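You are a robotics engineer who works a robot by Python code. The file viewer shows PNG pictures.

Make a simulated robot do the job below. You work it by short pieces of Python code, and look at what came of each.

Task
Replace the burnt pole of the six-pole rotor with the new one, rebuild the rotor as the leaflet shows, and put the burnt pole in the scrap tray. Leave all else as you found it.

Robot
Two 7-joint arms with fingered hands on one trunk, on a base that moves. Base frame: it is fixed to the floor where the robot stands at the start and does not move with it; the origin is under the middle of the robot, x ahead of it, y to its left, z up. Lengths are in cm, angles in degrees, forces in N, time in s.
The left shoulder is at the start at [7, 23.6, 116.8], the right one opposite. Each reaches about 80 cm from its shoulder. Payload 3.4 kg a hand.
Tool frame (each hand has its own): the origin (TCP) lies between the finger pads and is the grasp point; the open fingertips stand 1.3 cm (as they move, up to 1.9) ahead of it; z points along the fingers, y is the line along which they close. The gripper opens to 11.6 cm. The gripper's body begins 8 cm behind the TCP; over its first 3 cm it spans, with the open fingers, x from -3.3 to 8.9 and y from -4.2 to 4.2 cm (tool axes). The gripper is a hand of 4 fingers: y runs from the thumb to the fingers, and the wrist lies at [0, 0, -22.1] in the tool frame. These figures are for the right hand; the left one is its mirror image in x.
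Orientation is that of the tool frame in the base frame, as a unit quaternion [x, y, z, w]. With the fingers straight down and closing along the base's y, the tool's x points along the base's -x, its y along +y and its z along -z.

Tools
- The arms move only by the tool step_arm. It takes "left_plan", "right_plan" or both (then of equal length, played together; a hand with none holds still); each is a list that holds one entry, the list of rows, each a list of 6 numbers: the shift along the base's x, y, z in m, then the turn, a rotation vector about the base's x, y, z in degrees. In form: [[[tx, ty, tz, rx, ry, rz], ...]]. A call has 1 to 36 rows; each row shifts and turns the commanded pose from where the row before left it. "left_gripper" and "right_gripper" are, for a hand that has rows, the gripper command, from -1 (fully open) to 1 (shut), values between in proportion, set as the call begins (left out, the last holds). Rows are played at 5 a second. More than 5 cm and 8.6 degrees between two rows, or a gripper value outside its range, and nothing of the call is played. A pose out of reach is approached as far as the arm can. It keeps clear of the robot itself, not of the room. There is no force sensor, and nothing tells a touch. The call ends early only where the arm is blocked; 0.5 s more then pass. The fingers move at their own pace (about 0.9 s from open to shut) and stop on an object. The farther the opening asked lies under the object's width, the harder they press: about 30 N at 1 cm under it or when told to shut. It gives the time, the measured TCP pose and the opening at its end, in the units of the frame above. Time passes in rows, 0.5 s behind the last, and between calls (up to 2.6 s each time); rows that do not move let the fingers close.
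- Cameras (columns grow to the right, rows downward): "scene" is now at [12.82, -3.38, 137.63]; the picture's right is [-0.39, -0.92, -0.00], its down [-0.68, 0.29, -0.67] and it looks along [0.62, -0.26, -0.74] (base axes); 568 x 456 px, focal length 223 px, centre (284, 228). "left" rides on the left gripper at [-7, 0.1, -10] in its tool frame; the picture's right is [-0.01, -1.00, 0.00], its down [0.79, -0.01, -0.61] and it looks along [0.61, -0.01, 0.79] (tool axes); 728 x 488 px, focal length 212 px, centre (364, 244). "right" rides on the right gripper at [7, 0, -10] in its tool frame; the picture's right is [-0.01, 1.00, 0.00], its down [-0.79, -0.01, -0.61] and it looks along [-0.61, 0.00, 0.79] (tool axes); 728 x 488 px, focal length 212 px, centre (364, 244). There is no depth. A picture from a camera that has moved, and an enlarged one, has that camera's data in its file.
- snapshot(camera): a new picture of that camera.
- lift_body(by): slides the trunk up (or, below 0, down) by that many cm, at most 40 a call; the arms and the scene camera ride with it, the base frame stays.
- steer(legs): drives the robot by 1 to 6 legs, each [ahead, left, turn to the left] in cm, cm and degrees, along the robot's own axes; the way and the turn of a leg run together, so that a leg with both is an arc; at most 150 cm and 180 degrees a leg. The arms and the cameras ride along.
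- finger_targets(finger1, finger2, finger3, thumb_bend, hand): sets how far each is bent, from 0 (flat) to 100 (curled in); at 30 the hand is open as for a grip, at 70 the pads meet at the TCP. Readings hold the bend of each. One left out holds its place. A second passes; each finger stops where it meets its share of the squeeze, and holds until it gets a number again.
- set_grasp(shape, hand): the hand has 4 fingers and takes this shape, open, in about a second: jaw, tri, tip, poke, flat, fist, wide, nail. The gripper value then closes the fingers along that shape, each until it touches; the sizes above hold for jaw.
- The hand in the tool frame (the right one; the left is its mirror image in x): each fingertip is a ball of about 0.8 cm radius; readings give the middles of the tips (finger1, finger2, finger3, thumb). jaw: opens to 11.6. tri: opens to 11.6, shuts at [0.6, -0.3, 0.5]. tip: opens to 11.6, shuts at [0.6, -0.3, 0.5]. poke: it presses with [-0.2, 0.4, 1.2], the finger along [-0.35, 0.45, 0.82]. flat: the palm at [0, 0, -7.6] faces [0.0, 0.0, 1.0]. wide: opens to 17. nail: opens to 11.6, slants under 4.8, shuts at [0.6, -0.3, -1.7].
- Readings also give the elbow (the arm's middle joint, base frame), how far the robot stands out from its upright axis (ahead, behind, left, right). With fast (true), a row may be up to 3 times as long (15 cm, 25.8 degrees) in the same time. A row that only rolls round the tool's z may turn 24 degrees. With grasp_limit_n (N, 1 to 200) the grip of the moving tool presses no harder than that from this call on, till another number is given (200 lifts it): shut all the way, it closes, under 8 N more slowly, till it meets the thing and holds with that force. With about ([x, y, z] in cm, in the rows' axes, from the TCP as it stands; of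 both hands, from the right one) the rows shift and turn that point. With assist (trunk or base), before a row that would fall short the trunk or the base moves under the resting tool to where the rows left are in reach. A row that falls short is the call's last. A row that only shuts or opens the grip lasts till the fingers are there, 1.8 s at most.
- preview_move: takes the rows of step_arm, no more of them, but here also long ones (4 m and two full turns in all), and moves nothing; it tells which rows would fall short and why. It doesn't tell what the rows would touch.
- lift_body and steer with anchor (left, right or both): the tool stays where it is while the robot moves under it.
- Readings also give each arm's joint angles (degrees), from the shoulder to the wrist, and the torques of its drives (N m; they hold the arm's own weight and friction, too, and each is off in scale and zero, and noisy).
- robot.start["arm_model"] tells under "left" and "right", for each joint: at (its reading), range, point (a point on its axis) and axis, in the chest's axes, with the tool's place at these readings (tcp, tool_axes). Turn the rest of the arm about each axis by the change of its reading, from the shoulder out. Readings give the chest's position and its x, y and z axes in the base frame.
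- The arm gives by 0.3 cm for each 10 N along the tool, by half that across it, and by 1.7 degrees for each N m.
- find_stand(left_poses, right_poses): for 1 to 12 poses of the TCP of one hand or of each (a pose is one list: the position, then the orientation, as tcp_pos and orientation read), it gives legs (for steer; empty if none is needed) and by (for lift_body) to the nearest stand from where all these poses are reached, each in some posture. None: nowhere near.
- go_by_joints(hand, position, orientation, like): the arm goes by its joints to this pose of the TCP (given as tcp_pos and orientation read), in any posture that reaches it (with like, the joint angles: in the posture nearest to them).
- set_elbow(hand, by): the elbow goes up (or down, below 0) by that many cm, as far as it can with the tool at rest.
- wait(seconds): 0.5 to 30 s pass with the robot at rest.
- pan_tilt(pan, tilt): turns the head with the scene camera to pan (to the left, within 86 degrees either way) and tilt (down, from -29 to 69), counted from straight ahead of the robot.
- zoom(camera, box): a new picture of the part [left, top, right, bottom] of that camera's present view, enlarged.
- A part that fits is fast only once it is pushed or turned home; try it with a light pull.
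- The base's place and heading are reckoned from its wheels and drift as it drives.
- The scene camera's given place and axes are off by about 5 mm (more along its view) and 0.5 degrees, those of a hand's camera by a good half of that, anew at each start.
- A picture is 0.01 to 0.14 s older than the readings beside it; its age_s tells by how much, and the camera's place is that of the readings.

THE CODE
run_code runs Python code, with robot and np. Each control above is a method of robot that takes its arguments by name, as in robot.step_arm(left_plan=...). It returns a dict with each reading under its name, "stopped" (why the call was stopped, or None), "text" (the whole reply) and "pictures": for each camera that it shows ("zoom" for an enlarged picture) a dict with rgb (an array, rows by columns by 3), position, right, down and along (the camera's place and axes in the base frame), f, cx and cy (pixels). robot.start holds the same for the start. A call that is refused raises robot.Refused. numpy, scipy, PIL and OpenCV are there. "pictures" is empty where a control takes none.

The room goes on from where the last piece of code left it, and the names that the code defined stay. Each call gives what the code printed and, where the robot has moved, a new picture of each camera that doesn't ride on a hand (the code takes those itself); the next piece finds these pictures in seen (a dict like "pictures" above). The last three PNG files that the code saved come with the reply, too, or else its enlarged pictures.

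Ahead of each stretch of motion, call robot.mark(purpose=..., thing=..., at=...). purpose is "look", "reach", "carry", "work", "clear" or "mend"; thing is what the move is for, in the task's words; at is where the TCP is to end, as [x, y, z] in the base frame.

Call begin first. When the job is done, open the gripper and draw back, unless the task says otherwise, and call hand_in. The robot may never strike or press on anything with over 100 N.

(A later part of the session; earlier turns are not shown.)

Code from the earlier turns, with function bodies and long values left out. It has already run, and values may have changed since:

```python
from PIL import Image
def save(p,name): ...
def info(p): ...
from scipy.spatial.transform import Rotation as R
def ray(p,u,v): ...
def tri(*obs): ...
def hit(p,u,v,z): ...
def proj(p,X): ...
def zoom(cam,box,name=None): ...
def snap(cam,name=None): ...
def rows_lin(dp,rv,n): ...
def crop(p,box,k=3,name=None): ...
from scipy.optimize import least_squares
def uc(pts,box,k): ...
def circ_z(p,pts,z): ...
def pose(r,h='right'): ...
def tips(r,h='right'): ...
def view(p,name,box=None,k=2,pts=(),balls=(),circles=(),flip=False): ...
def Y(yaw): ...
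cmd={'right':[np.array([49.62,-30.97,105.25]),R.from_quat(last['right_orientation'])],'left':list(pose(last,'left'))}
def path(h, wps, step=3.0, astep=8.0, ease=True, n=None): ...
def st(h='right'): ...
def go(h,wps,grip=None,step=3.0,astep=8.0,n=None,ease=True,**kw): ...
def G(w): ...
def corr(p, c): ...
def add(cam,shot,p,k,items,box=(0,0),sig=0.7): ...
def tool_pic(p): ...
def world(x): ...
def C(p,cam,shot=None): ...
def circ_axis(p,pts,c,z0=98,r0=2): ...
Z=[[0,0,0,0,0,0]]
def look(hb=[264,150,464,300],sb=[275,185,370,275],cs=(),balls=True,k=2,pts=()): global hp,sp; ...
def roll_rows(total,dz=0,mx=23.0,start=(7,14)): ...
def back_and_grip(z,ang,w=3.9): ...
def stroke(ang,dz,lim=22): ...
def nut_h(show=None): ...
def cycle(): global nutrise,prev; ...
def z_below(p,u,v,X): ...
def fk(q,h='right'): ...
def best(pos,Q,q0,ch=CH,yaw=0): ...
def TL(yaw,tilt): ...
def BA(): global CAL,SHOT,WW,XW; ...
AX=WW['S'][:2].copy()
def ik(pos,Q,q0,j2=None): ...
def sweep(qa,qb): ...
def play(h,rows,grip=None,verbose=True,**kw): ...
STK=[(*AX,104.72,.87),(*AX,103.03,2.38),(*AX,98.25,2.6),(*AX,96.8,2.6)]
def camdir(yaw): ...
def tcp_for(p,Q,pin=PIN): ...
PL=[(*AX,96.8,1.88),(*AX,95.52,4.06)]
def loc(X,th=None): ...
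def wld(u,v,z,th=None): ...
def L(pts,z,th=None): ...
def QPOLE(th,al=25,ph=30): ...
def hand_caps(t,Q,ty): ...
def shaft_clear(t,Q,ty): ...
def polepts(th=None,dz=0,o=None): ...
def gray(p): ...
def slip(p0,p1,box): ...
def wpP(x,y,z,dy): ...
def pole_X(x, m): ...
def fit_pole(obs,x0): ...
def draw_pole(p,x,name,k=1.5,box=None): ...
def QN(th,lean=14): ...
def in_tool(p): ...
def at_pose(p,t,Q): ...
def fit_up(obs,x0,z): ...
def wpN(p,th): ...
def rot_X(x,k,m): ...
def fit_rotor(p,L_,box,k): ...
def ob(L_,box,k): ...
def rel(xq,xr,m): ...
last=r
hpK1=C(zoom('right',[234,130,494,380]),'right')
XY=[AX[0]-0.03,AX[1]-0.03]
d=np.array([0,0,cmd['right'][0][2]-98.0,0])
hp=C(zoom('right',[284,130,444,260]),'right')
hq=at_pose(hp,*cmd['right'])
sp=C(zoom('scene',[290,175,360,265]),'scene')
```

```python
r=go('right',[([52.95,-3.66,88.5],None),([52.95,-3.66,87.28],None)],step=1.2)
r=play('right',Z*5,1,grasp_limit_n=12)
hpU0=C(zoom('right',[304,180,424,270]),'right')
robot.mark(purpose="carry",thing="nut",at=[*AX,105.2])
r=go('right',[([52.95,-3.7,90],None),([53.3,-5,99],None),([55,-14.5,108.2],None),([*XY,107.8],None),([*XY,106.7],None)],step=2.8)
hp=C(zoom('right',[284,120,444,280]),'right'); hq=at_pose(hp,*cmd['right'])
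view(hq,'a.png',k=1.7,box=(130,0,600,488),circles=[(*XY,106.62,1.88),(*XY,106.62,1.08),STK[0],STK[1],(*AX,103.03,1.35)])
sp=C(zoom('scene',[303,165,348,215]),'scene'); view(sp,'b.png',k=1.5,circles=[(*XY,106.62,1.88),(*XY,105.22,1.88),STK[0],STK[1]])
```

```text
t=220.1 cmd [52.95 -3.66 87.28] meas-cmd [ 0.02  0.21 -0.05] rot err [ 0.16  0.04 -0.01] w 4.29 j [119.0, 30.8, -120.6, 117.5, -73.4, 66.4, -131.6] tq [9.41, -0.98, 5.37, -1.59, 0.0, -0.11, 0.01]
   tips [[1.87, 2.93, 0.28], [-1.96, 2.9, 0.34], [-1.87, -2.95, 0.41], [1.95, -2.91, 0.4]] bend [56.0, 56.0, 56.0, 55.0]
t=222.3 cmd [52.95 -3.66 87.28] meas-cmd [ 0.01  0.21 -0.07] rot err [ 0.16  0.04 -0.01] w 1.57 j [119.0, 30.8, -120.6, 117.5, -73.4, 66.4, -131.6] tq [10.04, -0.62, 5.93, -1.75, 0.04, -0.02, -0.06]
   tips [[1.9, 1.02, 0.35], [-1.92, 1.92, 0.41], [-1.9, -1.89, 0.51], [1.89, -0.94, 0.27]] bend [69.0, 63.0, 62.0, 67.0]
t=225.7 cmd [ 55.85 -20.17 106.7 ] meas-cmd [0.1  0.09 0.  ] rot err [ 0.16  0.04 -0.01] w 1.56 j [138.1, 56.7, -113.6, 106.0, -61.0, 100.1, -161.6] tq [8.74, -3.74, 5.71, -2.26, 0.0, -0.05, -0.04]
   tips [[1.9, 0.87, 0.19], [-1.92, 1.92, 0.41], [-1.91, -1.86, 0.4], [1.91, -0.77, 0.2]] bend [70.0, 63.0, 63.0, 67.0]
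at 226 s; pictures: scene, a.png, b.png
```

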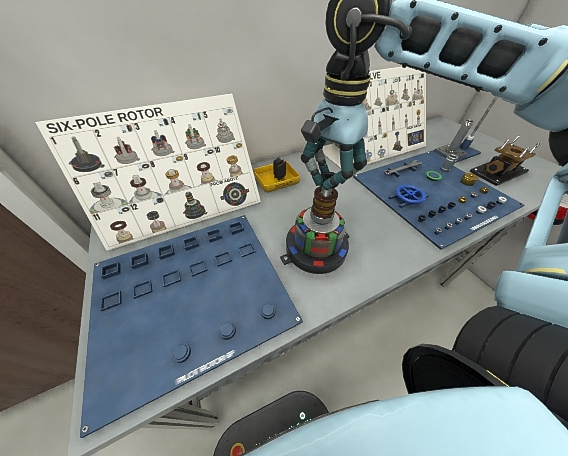

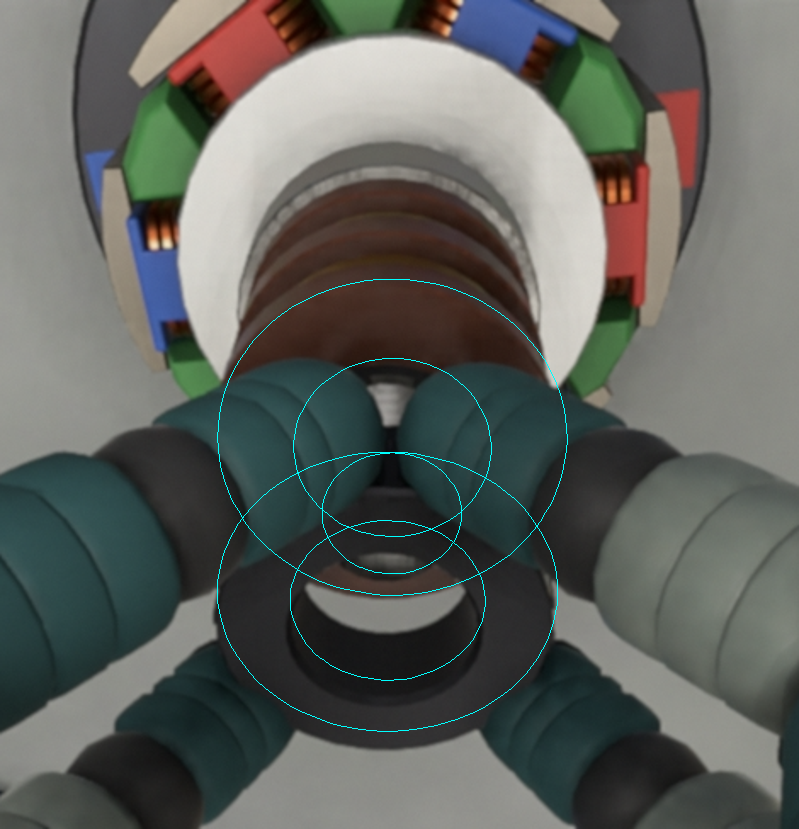

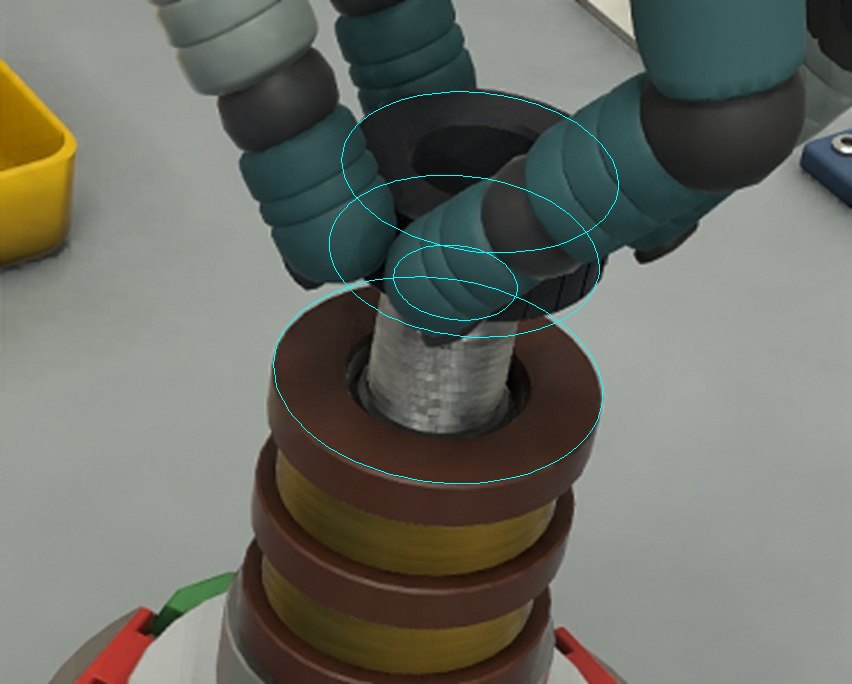

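```python
def fit_ring(obs,x0):
    # obs: (picture, k, box, [(radius, depth below top, u, v)])
    def f(x):
        n=R.from_euler('xy',x[3:5],degrees=True).apply([0,0,1]);res=[]
        for p,k,box,L_ in obs:
            for rr,dz,u,v in L_:
                o,d=ray(p,box[0]+u/k,box[1]+v/k);c=x[:3]-n*dz
                X=o+d*((c-o)@n)/(d@n);res.append(np.linalg.norm(X-c)-rr)
        return np.array(res)
    s=least_squares(f,x0);print(np.round(s.x,2),np.round(s.fun,2));return s.x
view(hq,'a.png',k=3,box=(235,240,480,460))
Lh=[(1.08,0,287,625),(1.08,0,483,622),(1.08,0,385,705),(1.08,0,388,553),(1.86,0,216,625),(1.86,0,553,620),(1.86,0,385,749),(1.86,0,390,498),(1.86,0,290,724),(1.86,0,485,718),(1.03,1.4,385,633),(1.9,1.35,390,428)]
xr_=fit_ring([(hq,1.7,(130,0),Lh)],[*XY,106.6,0,0])
print('shaft far edge',hit(hq,130+390/1.7,575/1.7,104.72)-[*AX,104.72], -0.87*cmd['right'][1].apply([1,0,0]))
print('ins3',circ_z(hq,uc([(232,378),(390,280),(548,378),(390,598)],(130,0),1.7),103.03))
```

```text
[ 56.03 -20.59 106.54   0.95   2.07] [ 0.04  0.04  0.02  0.03  0.05  0.05 -0.02 -0.06 -0.05 -0.06  0.08 -0.01]
shaft far edge [ 0.38463706 -0.80315644  0.        ] [ 4.08440260e-01 -7.68164406e-01  4.61741328e-33]
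ins3 (array([ 55.87 , -20.188,   2.377]), np.float64(0.035))
at 226 s; pictures: a.png
```

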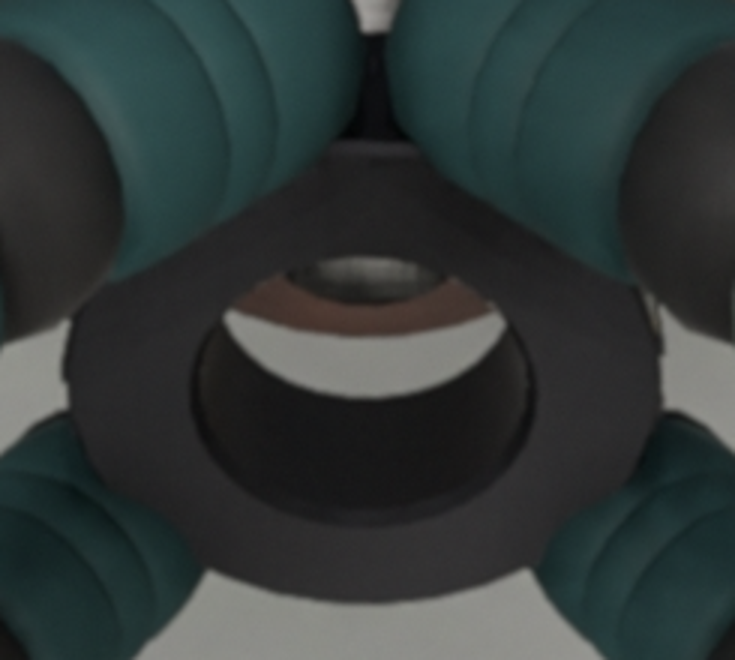

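```python
c1=np.array([XY[0]-0.15,XY[1]+0.39,106.55])
r=go('right',[(c1,None)],n=1,verbose=False)
hpU1=C(zoom('right',[304,180,424,270]),'right')
r=go('right',[(c1+[0,0,-1.15],None)],step=0.3)
hp=C(zoom('right',[304,180,424,270]),'right'); print(slip(hpU1,hp,(230,360,500,480)))
view(at_pose(hp,*cmd['right']),'a.png',k=1.1,circles=[(55.86,-20.18,105.24,1.88),(55.86,-20.18,104.72,0.87)])
sp=C(zoom('scene',[303,170,348,220]),'scene'); view(sp,'b.png',k=1.3,circles=[(*AX,105.24,1.88),(*AX,103.84,1.88),STK[1]])
print(nut_h())
```

```text
t=227.9 cmd [ 55.7  -19.78 105.4 ] meas-cmd [0.15 0.04 0.04] rot err [ 0.16  0.04 -0.01] w 1.56 j [136.9, 57.2, -113.8, 107.9, -62.0, 98.5, -160.6] tq [7.73, -3.76, 6.01, -2.12, 0.31, -0.27, 0.01]
   tips [[1.9, 0.87, 0.19], [-1.92, 1.92, 0.41], [-1.91, -1.86, 0.4], [1.91, -0.77, 0.2]] bend [70.0, 63.0, 63.0, 67.0]
(0, 1, 0.99)
(np.float64(105.31), np.float64(104.75))
at 228 s; pictures: scene, a.png, b.png
```

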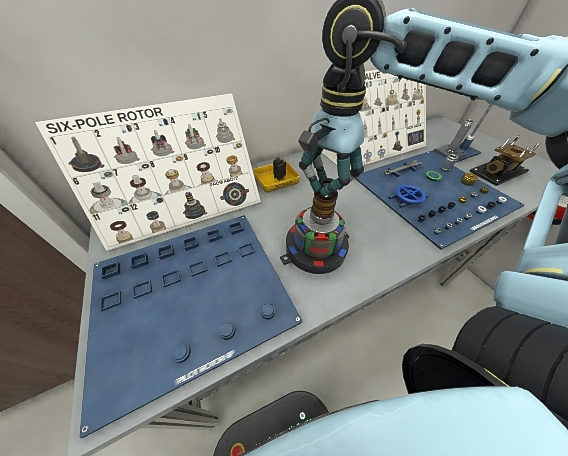

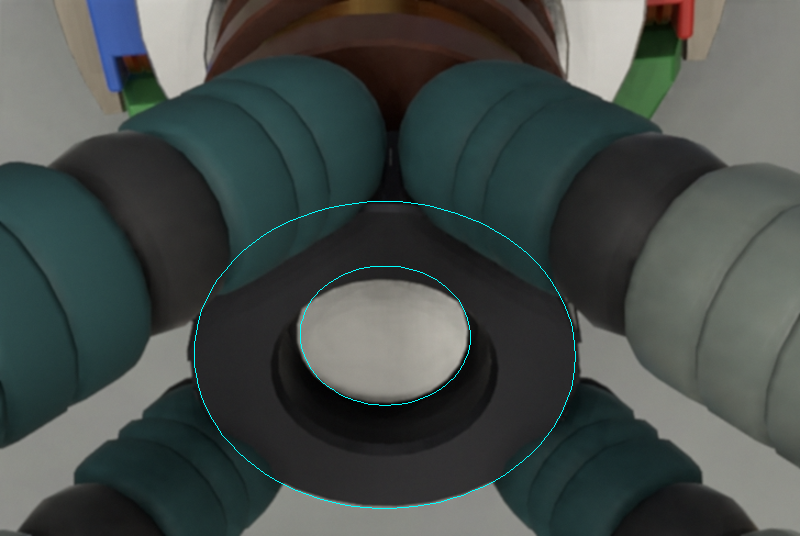

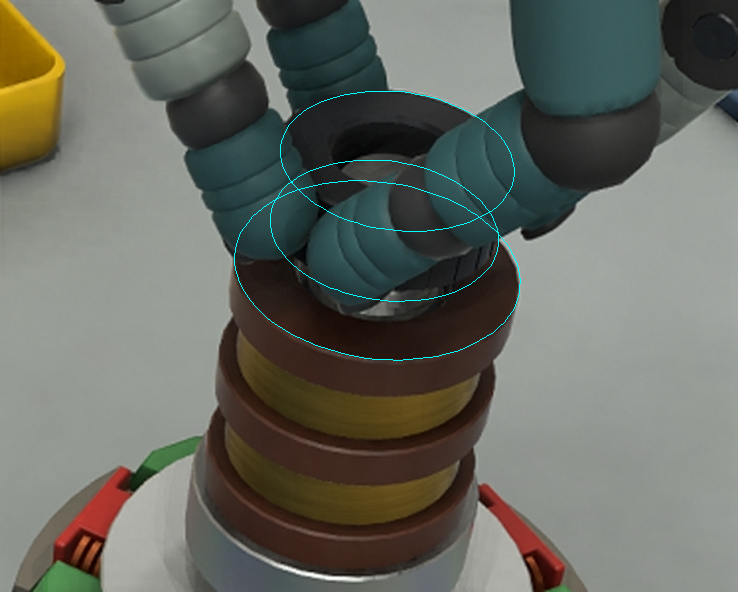

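```python
NA=np.array([55.86,-20.18])
def about_rows(total,dz,centre):
    rows=roll_rows(total,dz);p=cmd['right'][0][:2]-centre
    for w in rows:
        q=R.from_euler('z',w[5],degrees=True).apply([*p,0])[:2];w[0],w[1]=[float(x) for x in (q-p)/100];p=q
    return rows
_pv=robot.preview_move
robot.mark(purpose="work",thing="nut",at=[*NA,104.5])
rows=[[0,0,-0.002,0,0,0]]+about_rows(-330,-0.16,NA)
r=play('right',rows,None,fast=True)
zn,zs=nut_h('a.png'); print(zn,zs,round(zn-zs+104.74,2))
```

```text
t=231.9 cmd [ 55.52 -19.91 105.04] meas-cmd [ 0.1   0.03 -0.07] rot err [-0.22  0.06  0.2 ] w 1.54 j [146.2, 54.9, -125.6, 109.0, -58.3, 93.6, 167.0] tq [7.4, -4.69, 5.16, -1.46, 1.11, 0.38, 0.02]
   tips [[1.96, 0.81, 0.22], [-1.76, 1.71, 0.46], [-1.91, -1.86, 0.4], [1.91, -0.77, 0.2]] bend [70.0, 63.0, 62.0, 68.0]
104.86 104.63 104.97
at 232 s; pictures: scene, a.png
```

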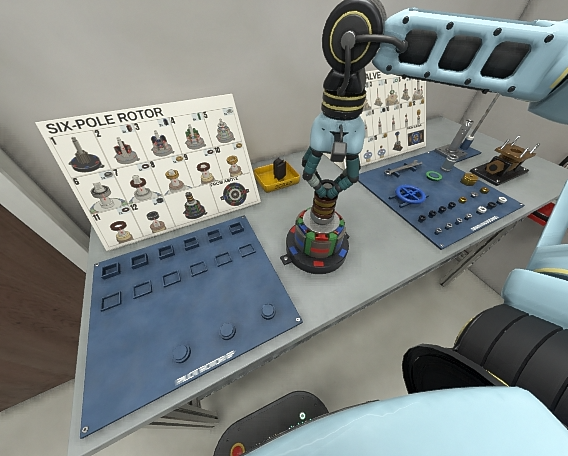

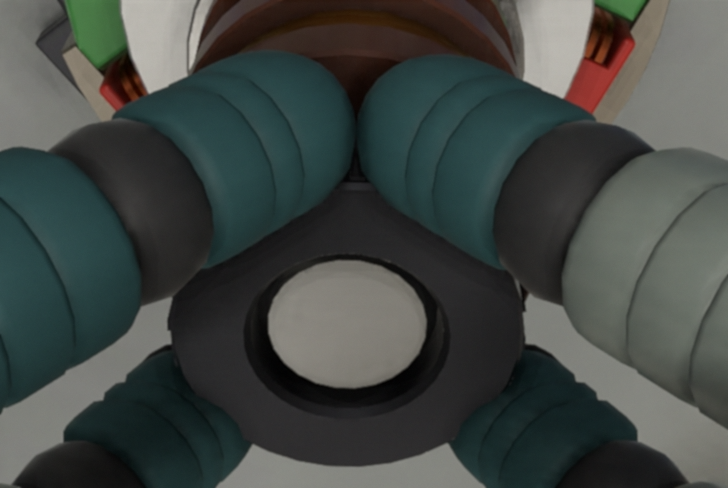

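```python
NC=np.array([55.83,-20.16]); ntop=104.97
def wind_back(z,ang):
    rows=roll_rows(ang,z-cmd['right'][0][2],mx=25,start=(12,)); dxy=(NC-cmd['right'][0][:2])/100
    for w in rows[:3]: w[0],w[1]=float(dxy[0]/3),float(dxy[1]/3)
    play('right',Z+rows,G(3.9),fast=True,verbose=False)
robot.mark(purpose="work",thing="nut",at=[*NC,104.55])
for i in range(3):
    wind_back(ntop+0.08,335)
    zn,zs=nut_h(); h_open=round(zn-zs+104.74,2)
    play('right',Z*3+roll_rows(-335,-0.14),1,fast=True,grasp_limit_n=14,verbose=False)
    zn,zs=nut_h('a.png'); h=round(zn-zs+104.74,2); print('open',h_open,'after',h); st()
    step_=ntop-h; ntop=h
    if not 0.07<step_<0.22: break
```

```text
open 104.97 after 104.84
t=242.1 cmd [ 55.83 -20.16 104.91] meas-cmd [ 0.08  0.04 -0.19] rot err [-0.11  0.03 -0.05] w 1.68 j [145.2, 55.2, -125.1, 108.6, -59.0, 93.6, 166.9] tq [8.9, -3.89, 6.06, -2.68, 0.02, 0.06, 0.04]
   tips [[1.93, 1.31, 0.39], [-1.95, 1.61, 0.38], [-1.96, -1.7, 0.47], [1.92, -1.29, 0.27]] bend [67.0, 65.0, 64.0, 65.0]
open 104.82 after 104.7
t=252.1 cmd [ 55.83 -20.16 104.78] meas-cmd [ 0.1   0.07 -0.22] rot err [0.06 0.22 0.2 ] w 1.55 j [145.1, 55.2, -125.3, 108.6, -59.0, 93.4, 166.6] tq [8.56, -4.81, 6.42, -3.35, 0.18, -0.3, 0.05]
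   tips [[1.92, 1.51, 0.39], [-1.92, 1.65, 0.39], [-1.88, -1.55, 0.45], [1.86, -1.33, 0.41]] bend [66.0, 65.0, 65.0, 65.0]
open 104.71 after 104.55
t=262.1 cmd [ 55.83 -20.16 104.64] meas-cmd [-0.02  0.15 -0.15] rot err [ 0.11 -0.03  0.2 ] w 1.66 j [144.4, 55.6, -124.3, 108.8, -59.5, 93.8, 167.0] tq [8.72, -4.84, 6.42, -3.06, 0.15, -0.41, 0.06]
   tips [[1.88, 1.35, 0.25], [-1.98, 1.61, 0.41], [-1.97, -1.54, 0.4], [1.99, -1.26, 0.24]] bend [66.0, 65.0, 65.0, 66.0]
at 262 s; pictures: scene, a.png
```

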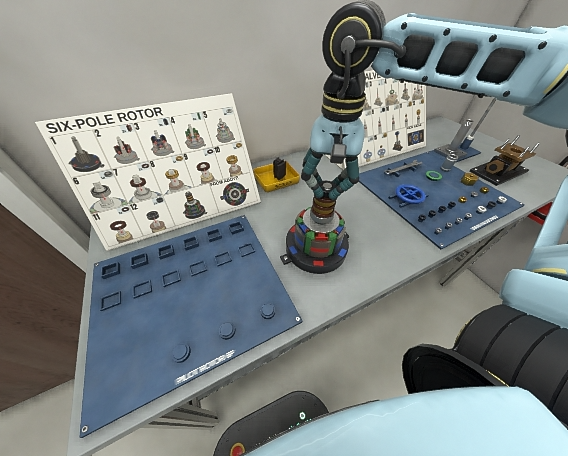

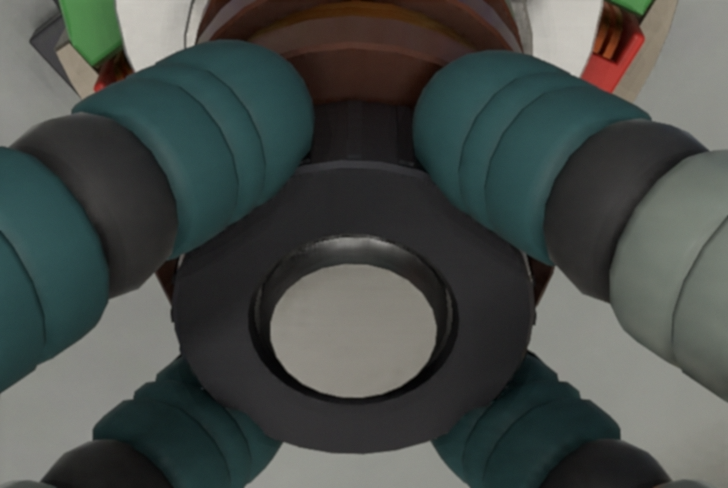

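```python
wind_back(104.6,335)
play('right',Z*4,1,grasp_limit_n=25,verbose=False)
tot=0
for i in range(8):
    r=play('right',[[0,0,-0.00007,0,0,-20]]*2,None,fast=True,verbose=False); tot+=40
    t,Q=pose(r); e=np.degrees((Q*cmd['right'][1].inv()).as_rotvec())[2]
    zn,zs=nut_h('a.png'); tq=r['right_joint torques'][6]
    print(tot,'tq7',tq,'lag',round(e,2),'h',round(zn-zs+104.74,2),r['right_fingertips'])
    if abs(tq)>0.22: break
```

```text
40 tq7 0.11 lag -0.13 h 104.54 [[1.88, 1.3, 0.25], [-1.93, 1.65, 0.39], [-1.92, -1.58, 0.42], [1.92, -1.03, 0.21]]
80 tq7 0.11 lag -0.18 h 112.01 [[1.88, 1.3, 0.25], [-1.93, 1.65, 0.39], [-1.89, -1.51, 0.53], [1.92, -1.03, 0.21]]
120 tq7 0.89 lag 0.78 h 104.48 [[1.82, 1.18, 0.37], [-1.93, 1.65, 0.39], [-1.83, -1.4, 0.41], [1.92, -1.03, 0.21]]
at 272 s; pictures: scene, a.png
```

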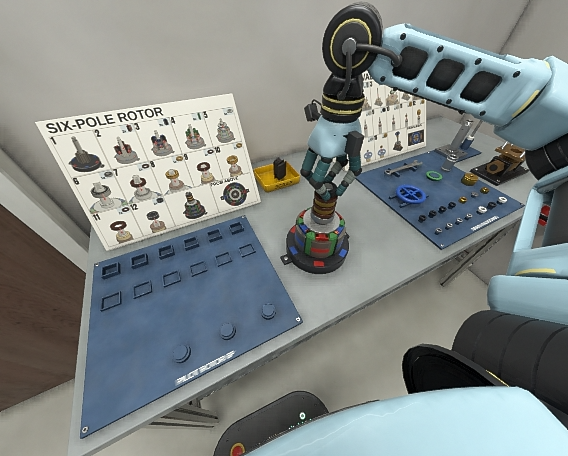

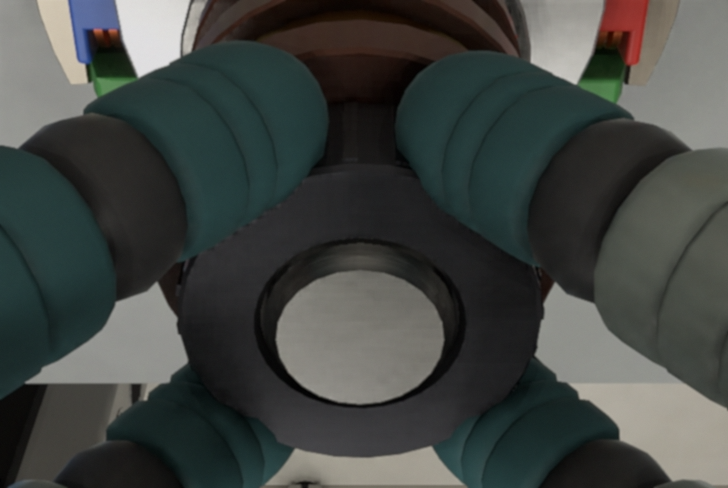

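```python
a0=zoom('right',[334,190,394,230])
r=play('right',[[0,0,0,0,0,-6]]*2,None)
a1=zoom('right',[334,190,394,230])
def enh(p): 
    g=np.asarray(p['rgb']).astype(float)[:300,150:580]; return np.clip((g-15)*3.5,0,255).astype(np.uint8)
Image.fromarray(np.hstack([enh(a0),enh(a1)])).save('a.png')
print(nut_h())
```

```text
t=273.0 cmd [ 55.83 -20.16 104.56] meas-cmd [ 0.31 -0.1  -0.09] rot err [-0.2   0.36  1.43] w 1.46 j [127.5, 59.5, -104.0, 108.6, -66.3, 101.8, -33.3] tq [8.39, -3.03, 5.21, -1.16, 1.49, 1.33, 1.14]
   tips [[1.84, 0.88, 0.28], [-1.89, 1.8, 0.39], [-1.96, -1.58, 0.43], [2.0, -0.54, 0.14]] bend [70.0, 64.0, 65.0, 68.0]
(np.float64(104.53), np.float64(104.79))
at 273 s; pictures: scene, a.png
```

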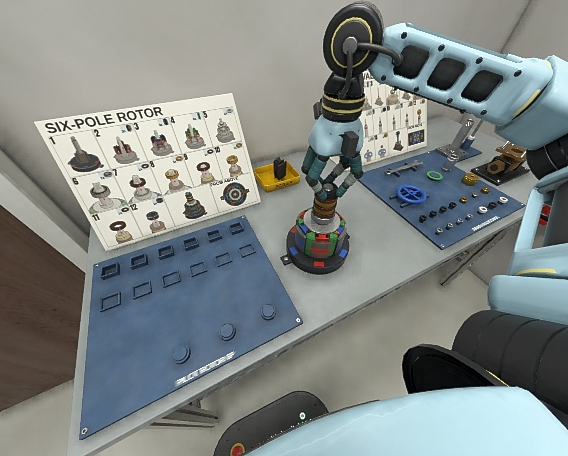

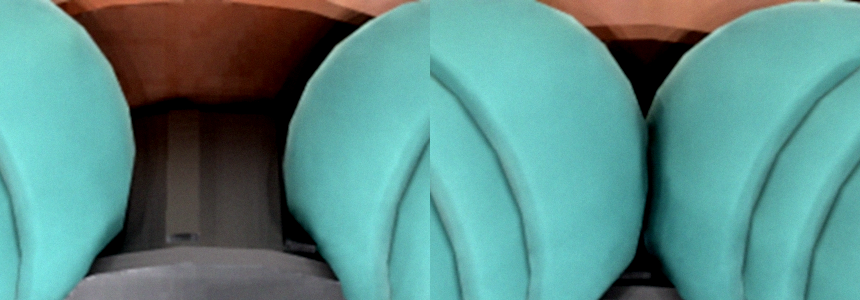

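```python
robot.mark(purpose="clear",thing="six-pole rotor",at=[46,-33,107])
r=play('right',Z,G(6),verbose=False)
c0=cmd['right'][0].copy()
r=go('right',[(c0+[0,0,4.0],None),([51.5,-26.5,108.8],None),([47,-34,107],None)],grip=-1,step=3)
sp=C(zoom('scene',[280,175,370,280]),'scene'); view(sp,'a.png',k=2,box=(60,0,510,456),circles=[(*AX,104.72,.87),(*AX,104.48,1.88),(*AX,103.03,2.38),(*AX,98.25,2.6),(*AX,95.52,4.06)])
zoom('scene',[225,140,320,216],'b.png')
zoom('scene',[330,60,540,270],'c.png')
```

```text
Traceback (most recent call last):
  File "code103", line 5, in <module>
    r=go('right',[(c0+[0,0,4.0],None),([51.5,-26.5,108.8],None),([47,-34,107],None)],grip=-1,step=3)
  File "code14", line 44, in go
    def go(h,wps,grip=None,step=3.0,astep=8.0,n=None,ease=True,**kw): return play(h,path(h,wps,step,astep,ease,n),grip,**kw)
                                                                             ~~~~^^^^^^^^^^^^^^^^^^^^^^^^^^^^^^^^^^^^^^^^^^^
  File "code35", line 5, in play
    if 'every row is in reach' not in pv: raise RuntimeError(pv)
                                          ^^^^^^^^^^^^^^^^^^^^^^
RuntimeError: right hand would fall short: row 7, 8 (row 7: joint 1, 6 at its end (1 is at the shoulder); short by 0.3 cm and 0.0 degrees; another posture of the arm reaches the last pose; with assist the robot looks for a place from which the rows are in reach)
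right fingertips at the last pose, as now bent (base frame): [[48.3, -38.1, 106.4], [44.6, -37.4, 106.4], [45.8, -29.9, 106.4], [49.4, -30.5, 106.4]]
at 274 s; pictures: scene
```

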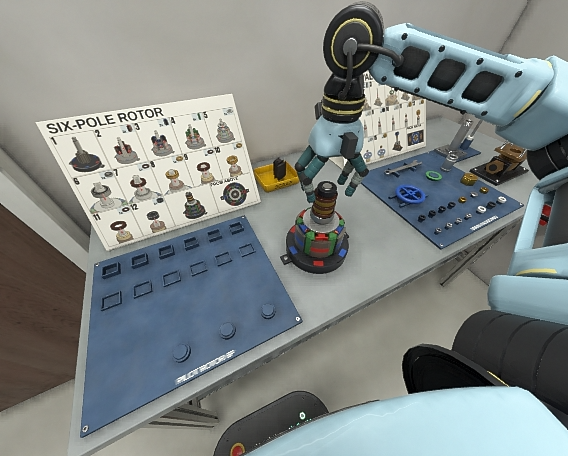

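```python
c0=cmd['right'][0].copy()
for end in ([52,-37,103],[54,-37,104],[56,-37,104]):
    rows=path('right',[(c0+[0,0,3.8],None),([55,-28,108.2],None),(end,None)],step=3)
    tx=robot.preview_move(right_plan=[rows])['text']; print(end,tx[:90])
    if 'every row' in tx: break
robot.mark(purpose="clear",thing="six-pole rotor",at=end)
r=play('right',rows,-1)
sp=C(zoom('scene',[280,175,370,280]),'scene'); view(sp,'a.png',k=2,box=(60,0,510,456),circles=[(*AX,104.72,.87),(*AX,104.48,1.88),(*AX,103.03,2.38),(*AX,98.25,2.6),(*AX,95.52,4.06)])
zoom('scene',[205,140,310,224],'b.png')
```

```text
[52, -37, 103] every row is in reach
right fingertips at the last pose, as now bent (base frame): [[53.3,
t=276.6 cmd [ 52. -37. 103.] meas-cmd [ 0.01  0.03 -0.16] rot err [-0.12 -0.11 -0.29] w 11.61 j [129.5, 85.6, -103.9, 107.6, -79.2, 113.1, -57.0] tq [5.04, -5.77, 6.01, -0.54, -0.04, 0.02, -0.07]
   tips [[1.9, 6.58, 0.44], [-1.9, 6.59, 0.48], [-1.91, -6.61, 0.53], [1.73, -6.64, 0.5]] bend [30.0, 30.0, 30.0, 29.0]
at 277 s; pictures: scene, a.png, b.png
```

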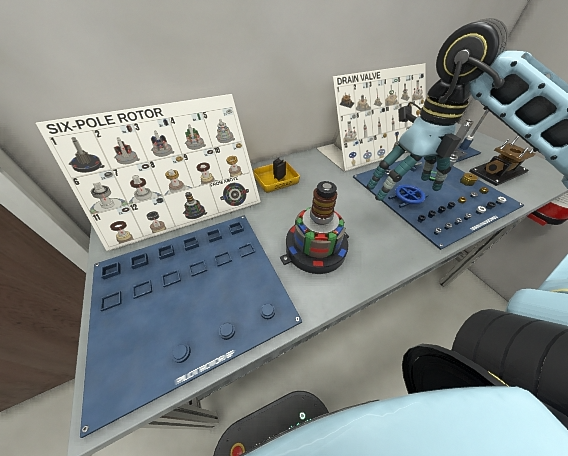

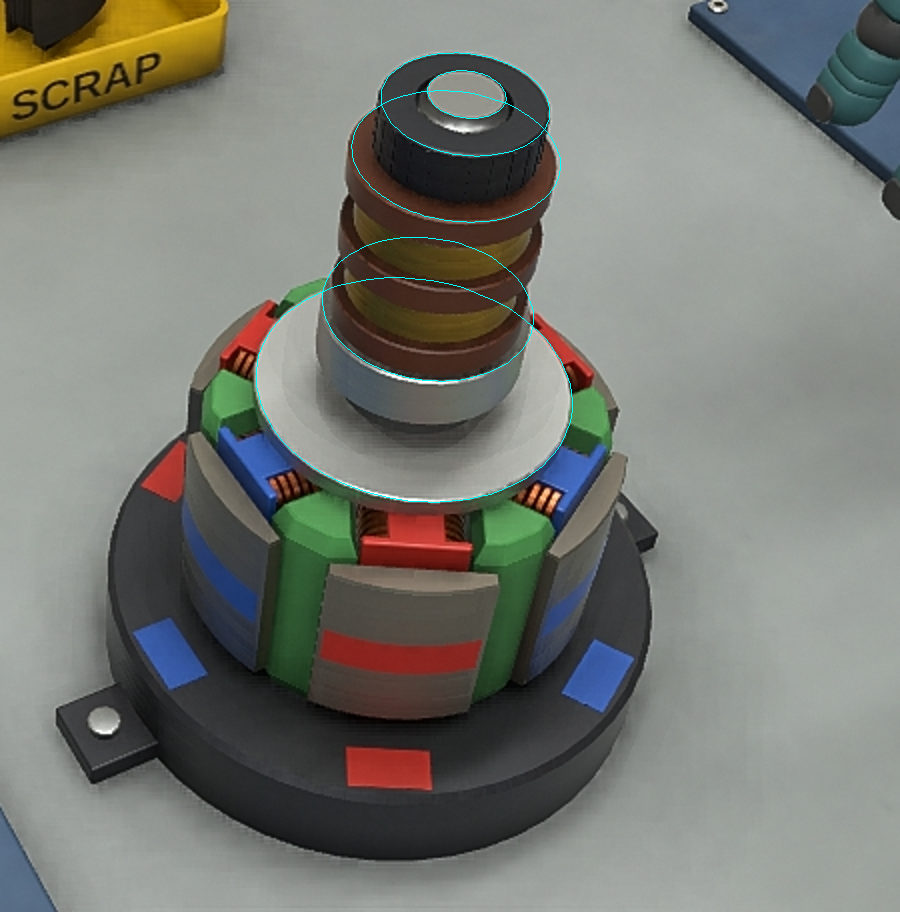

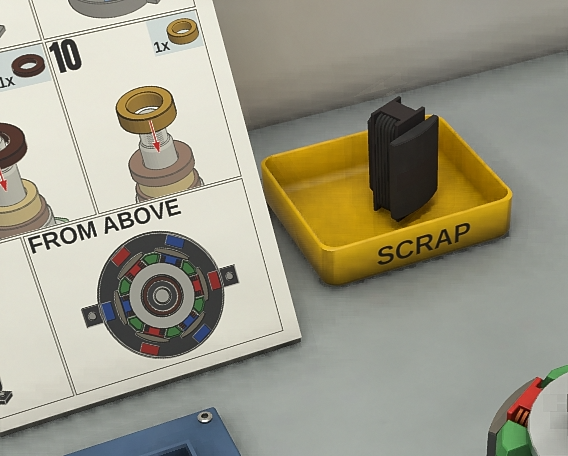

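Request:
hand_in()

```text
Handed in.
```

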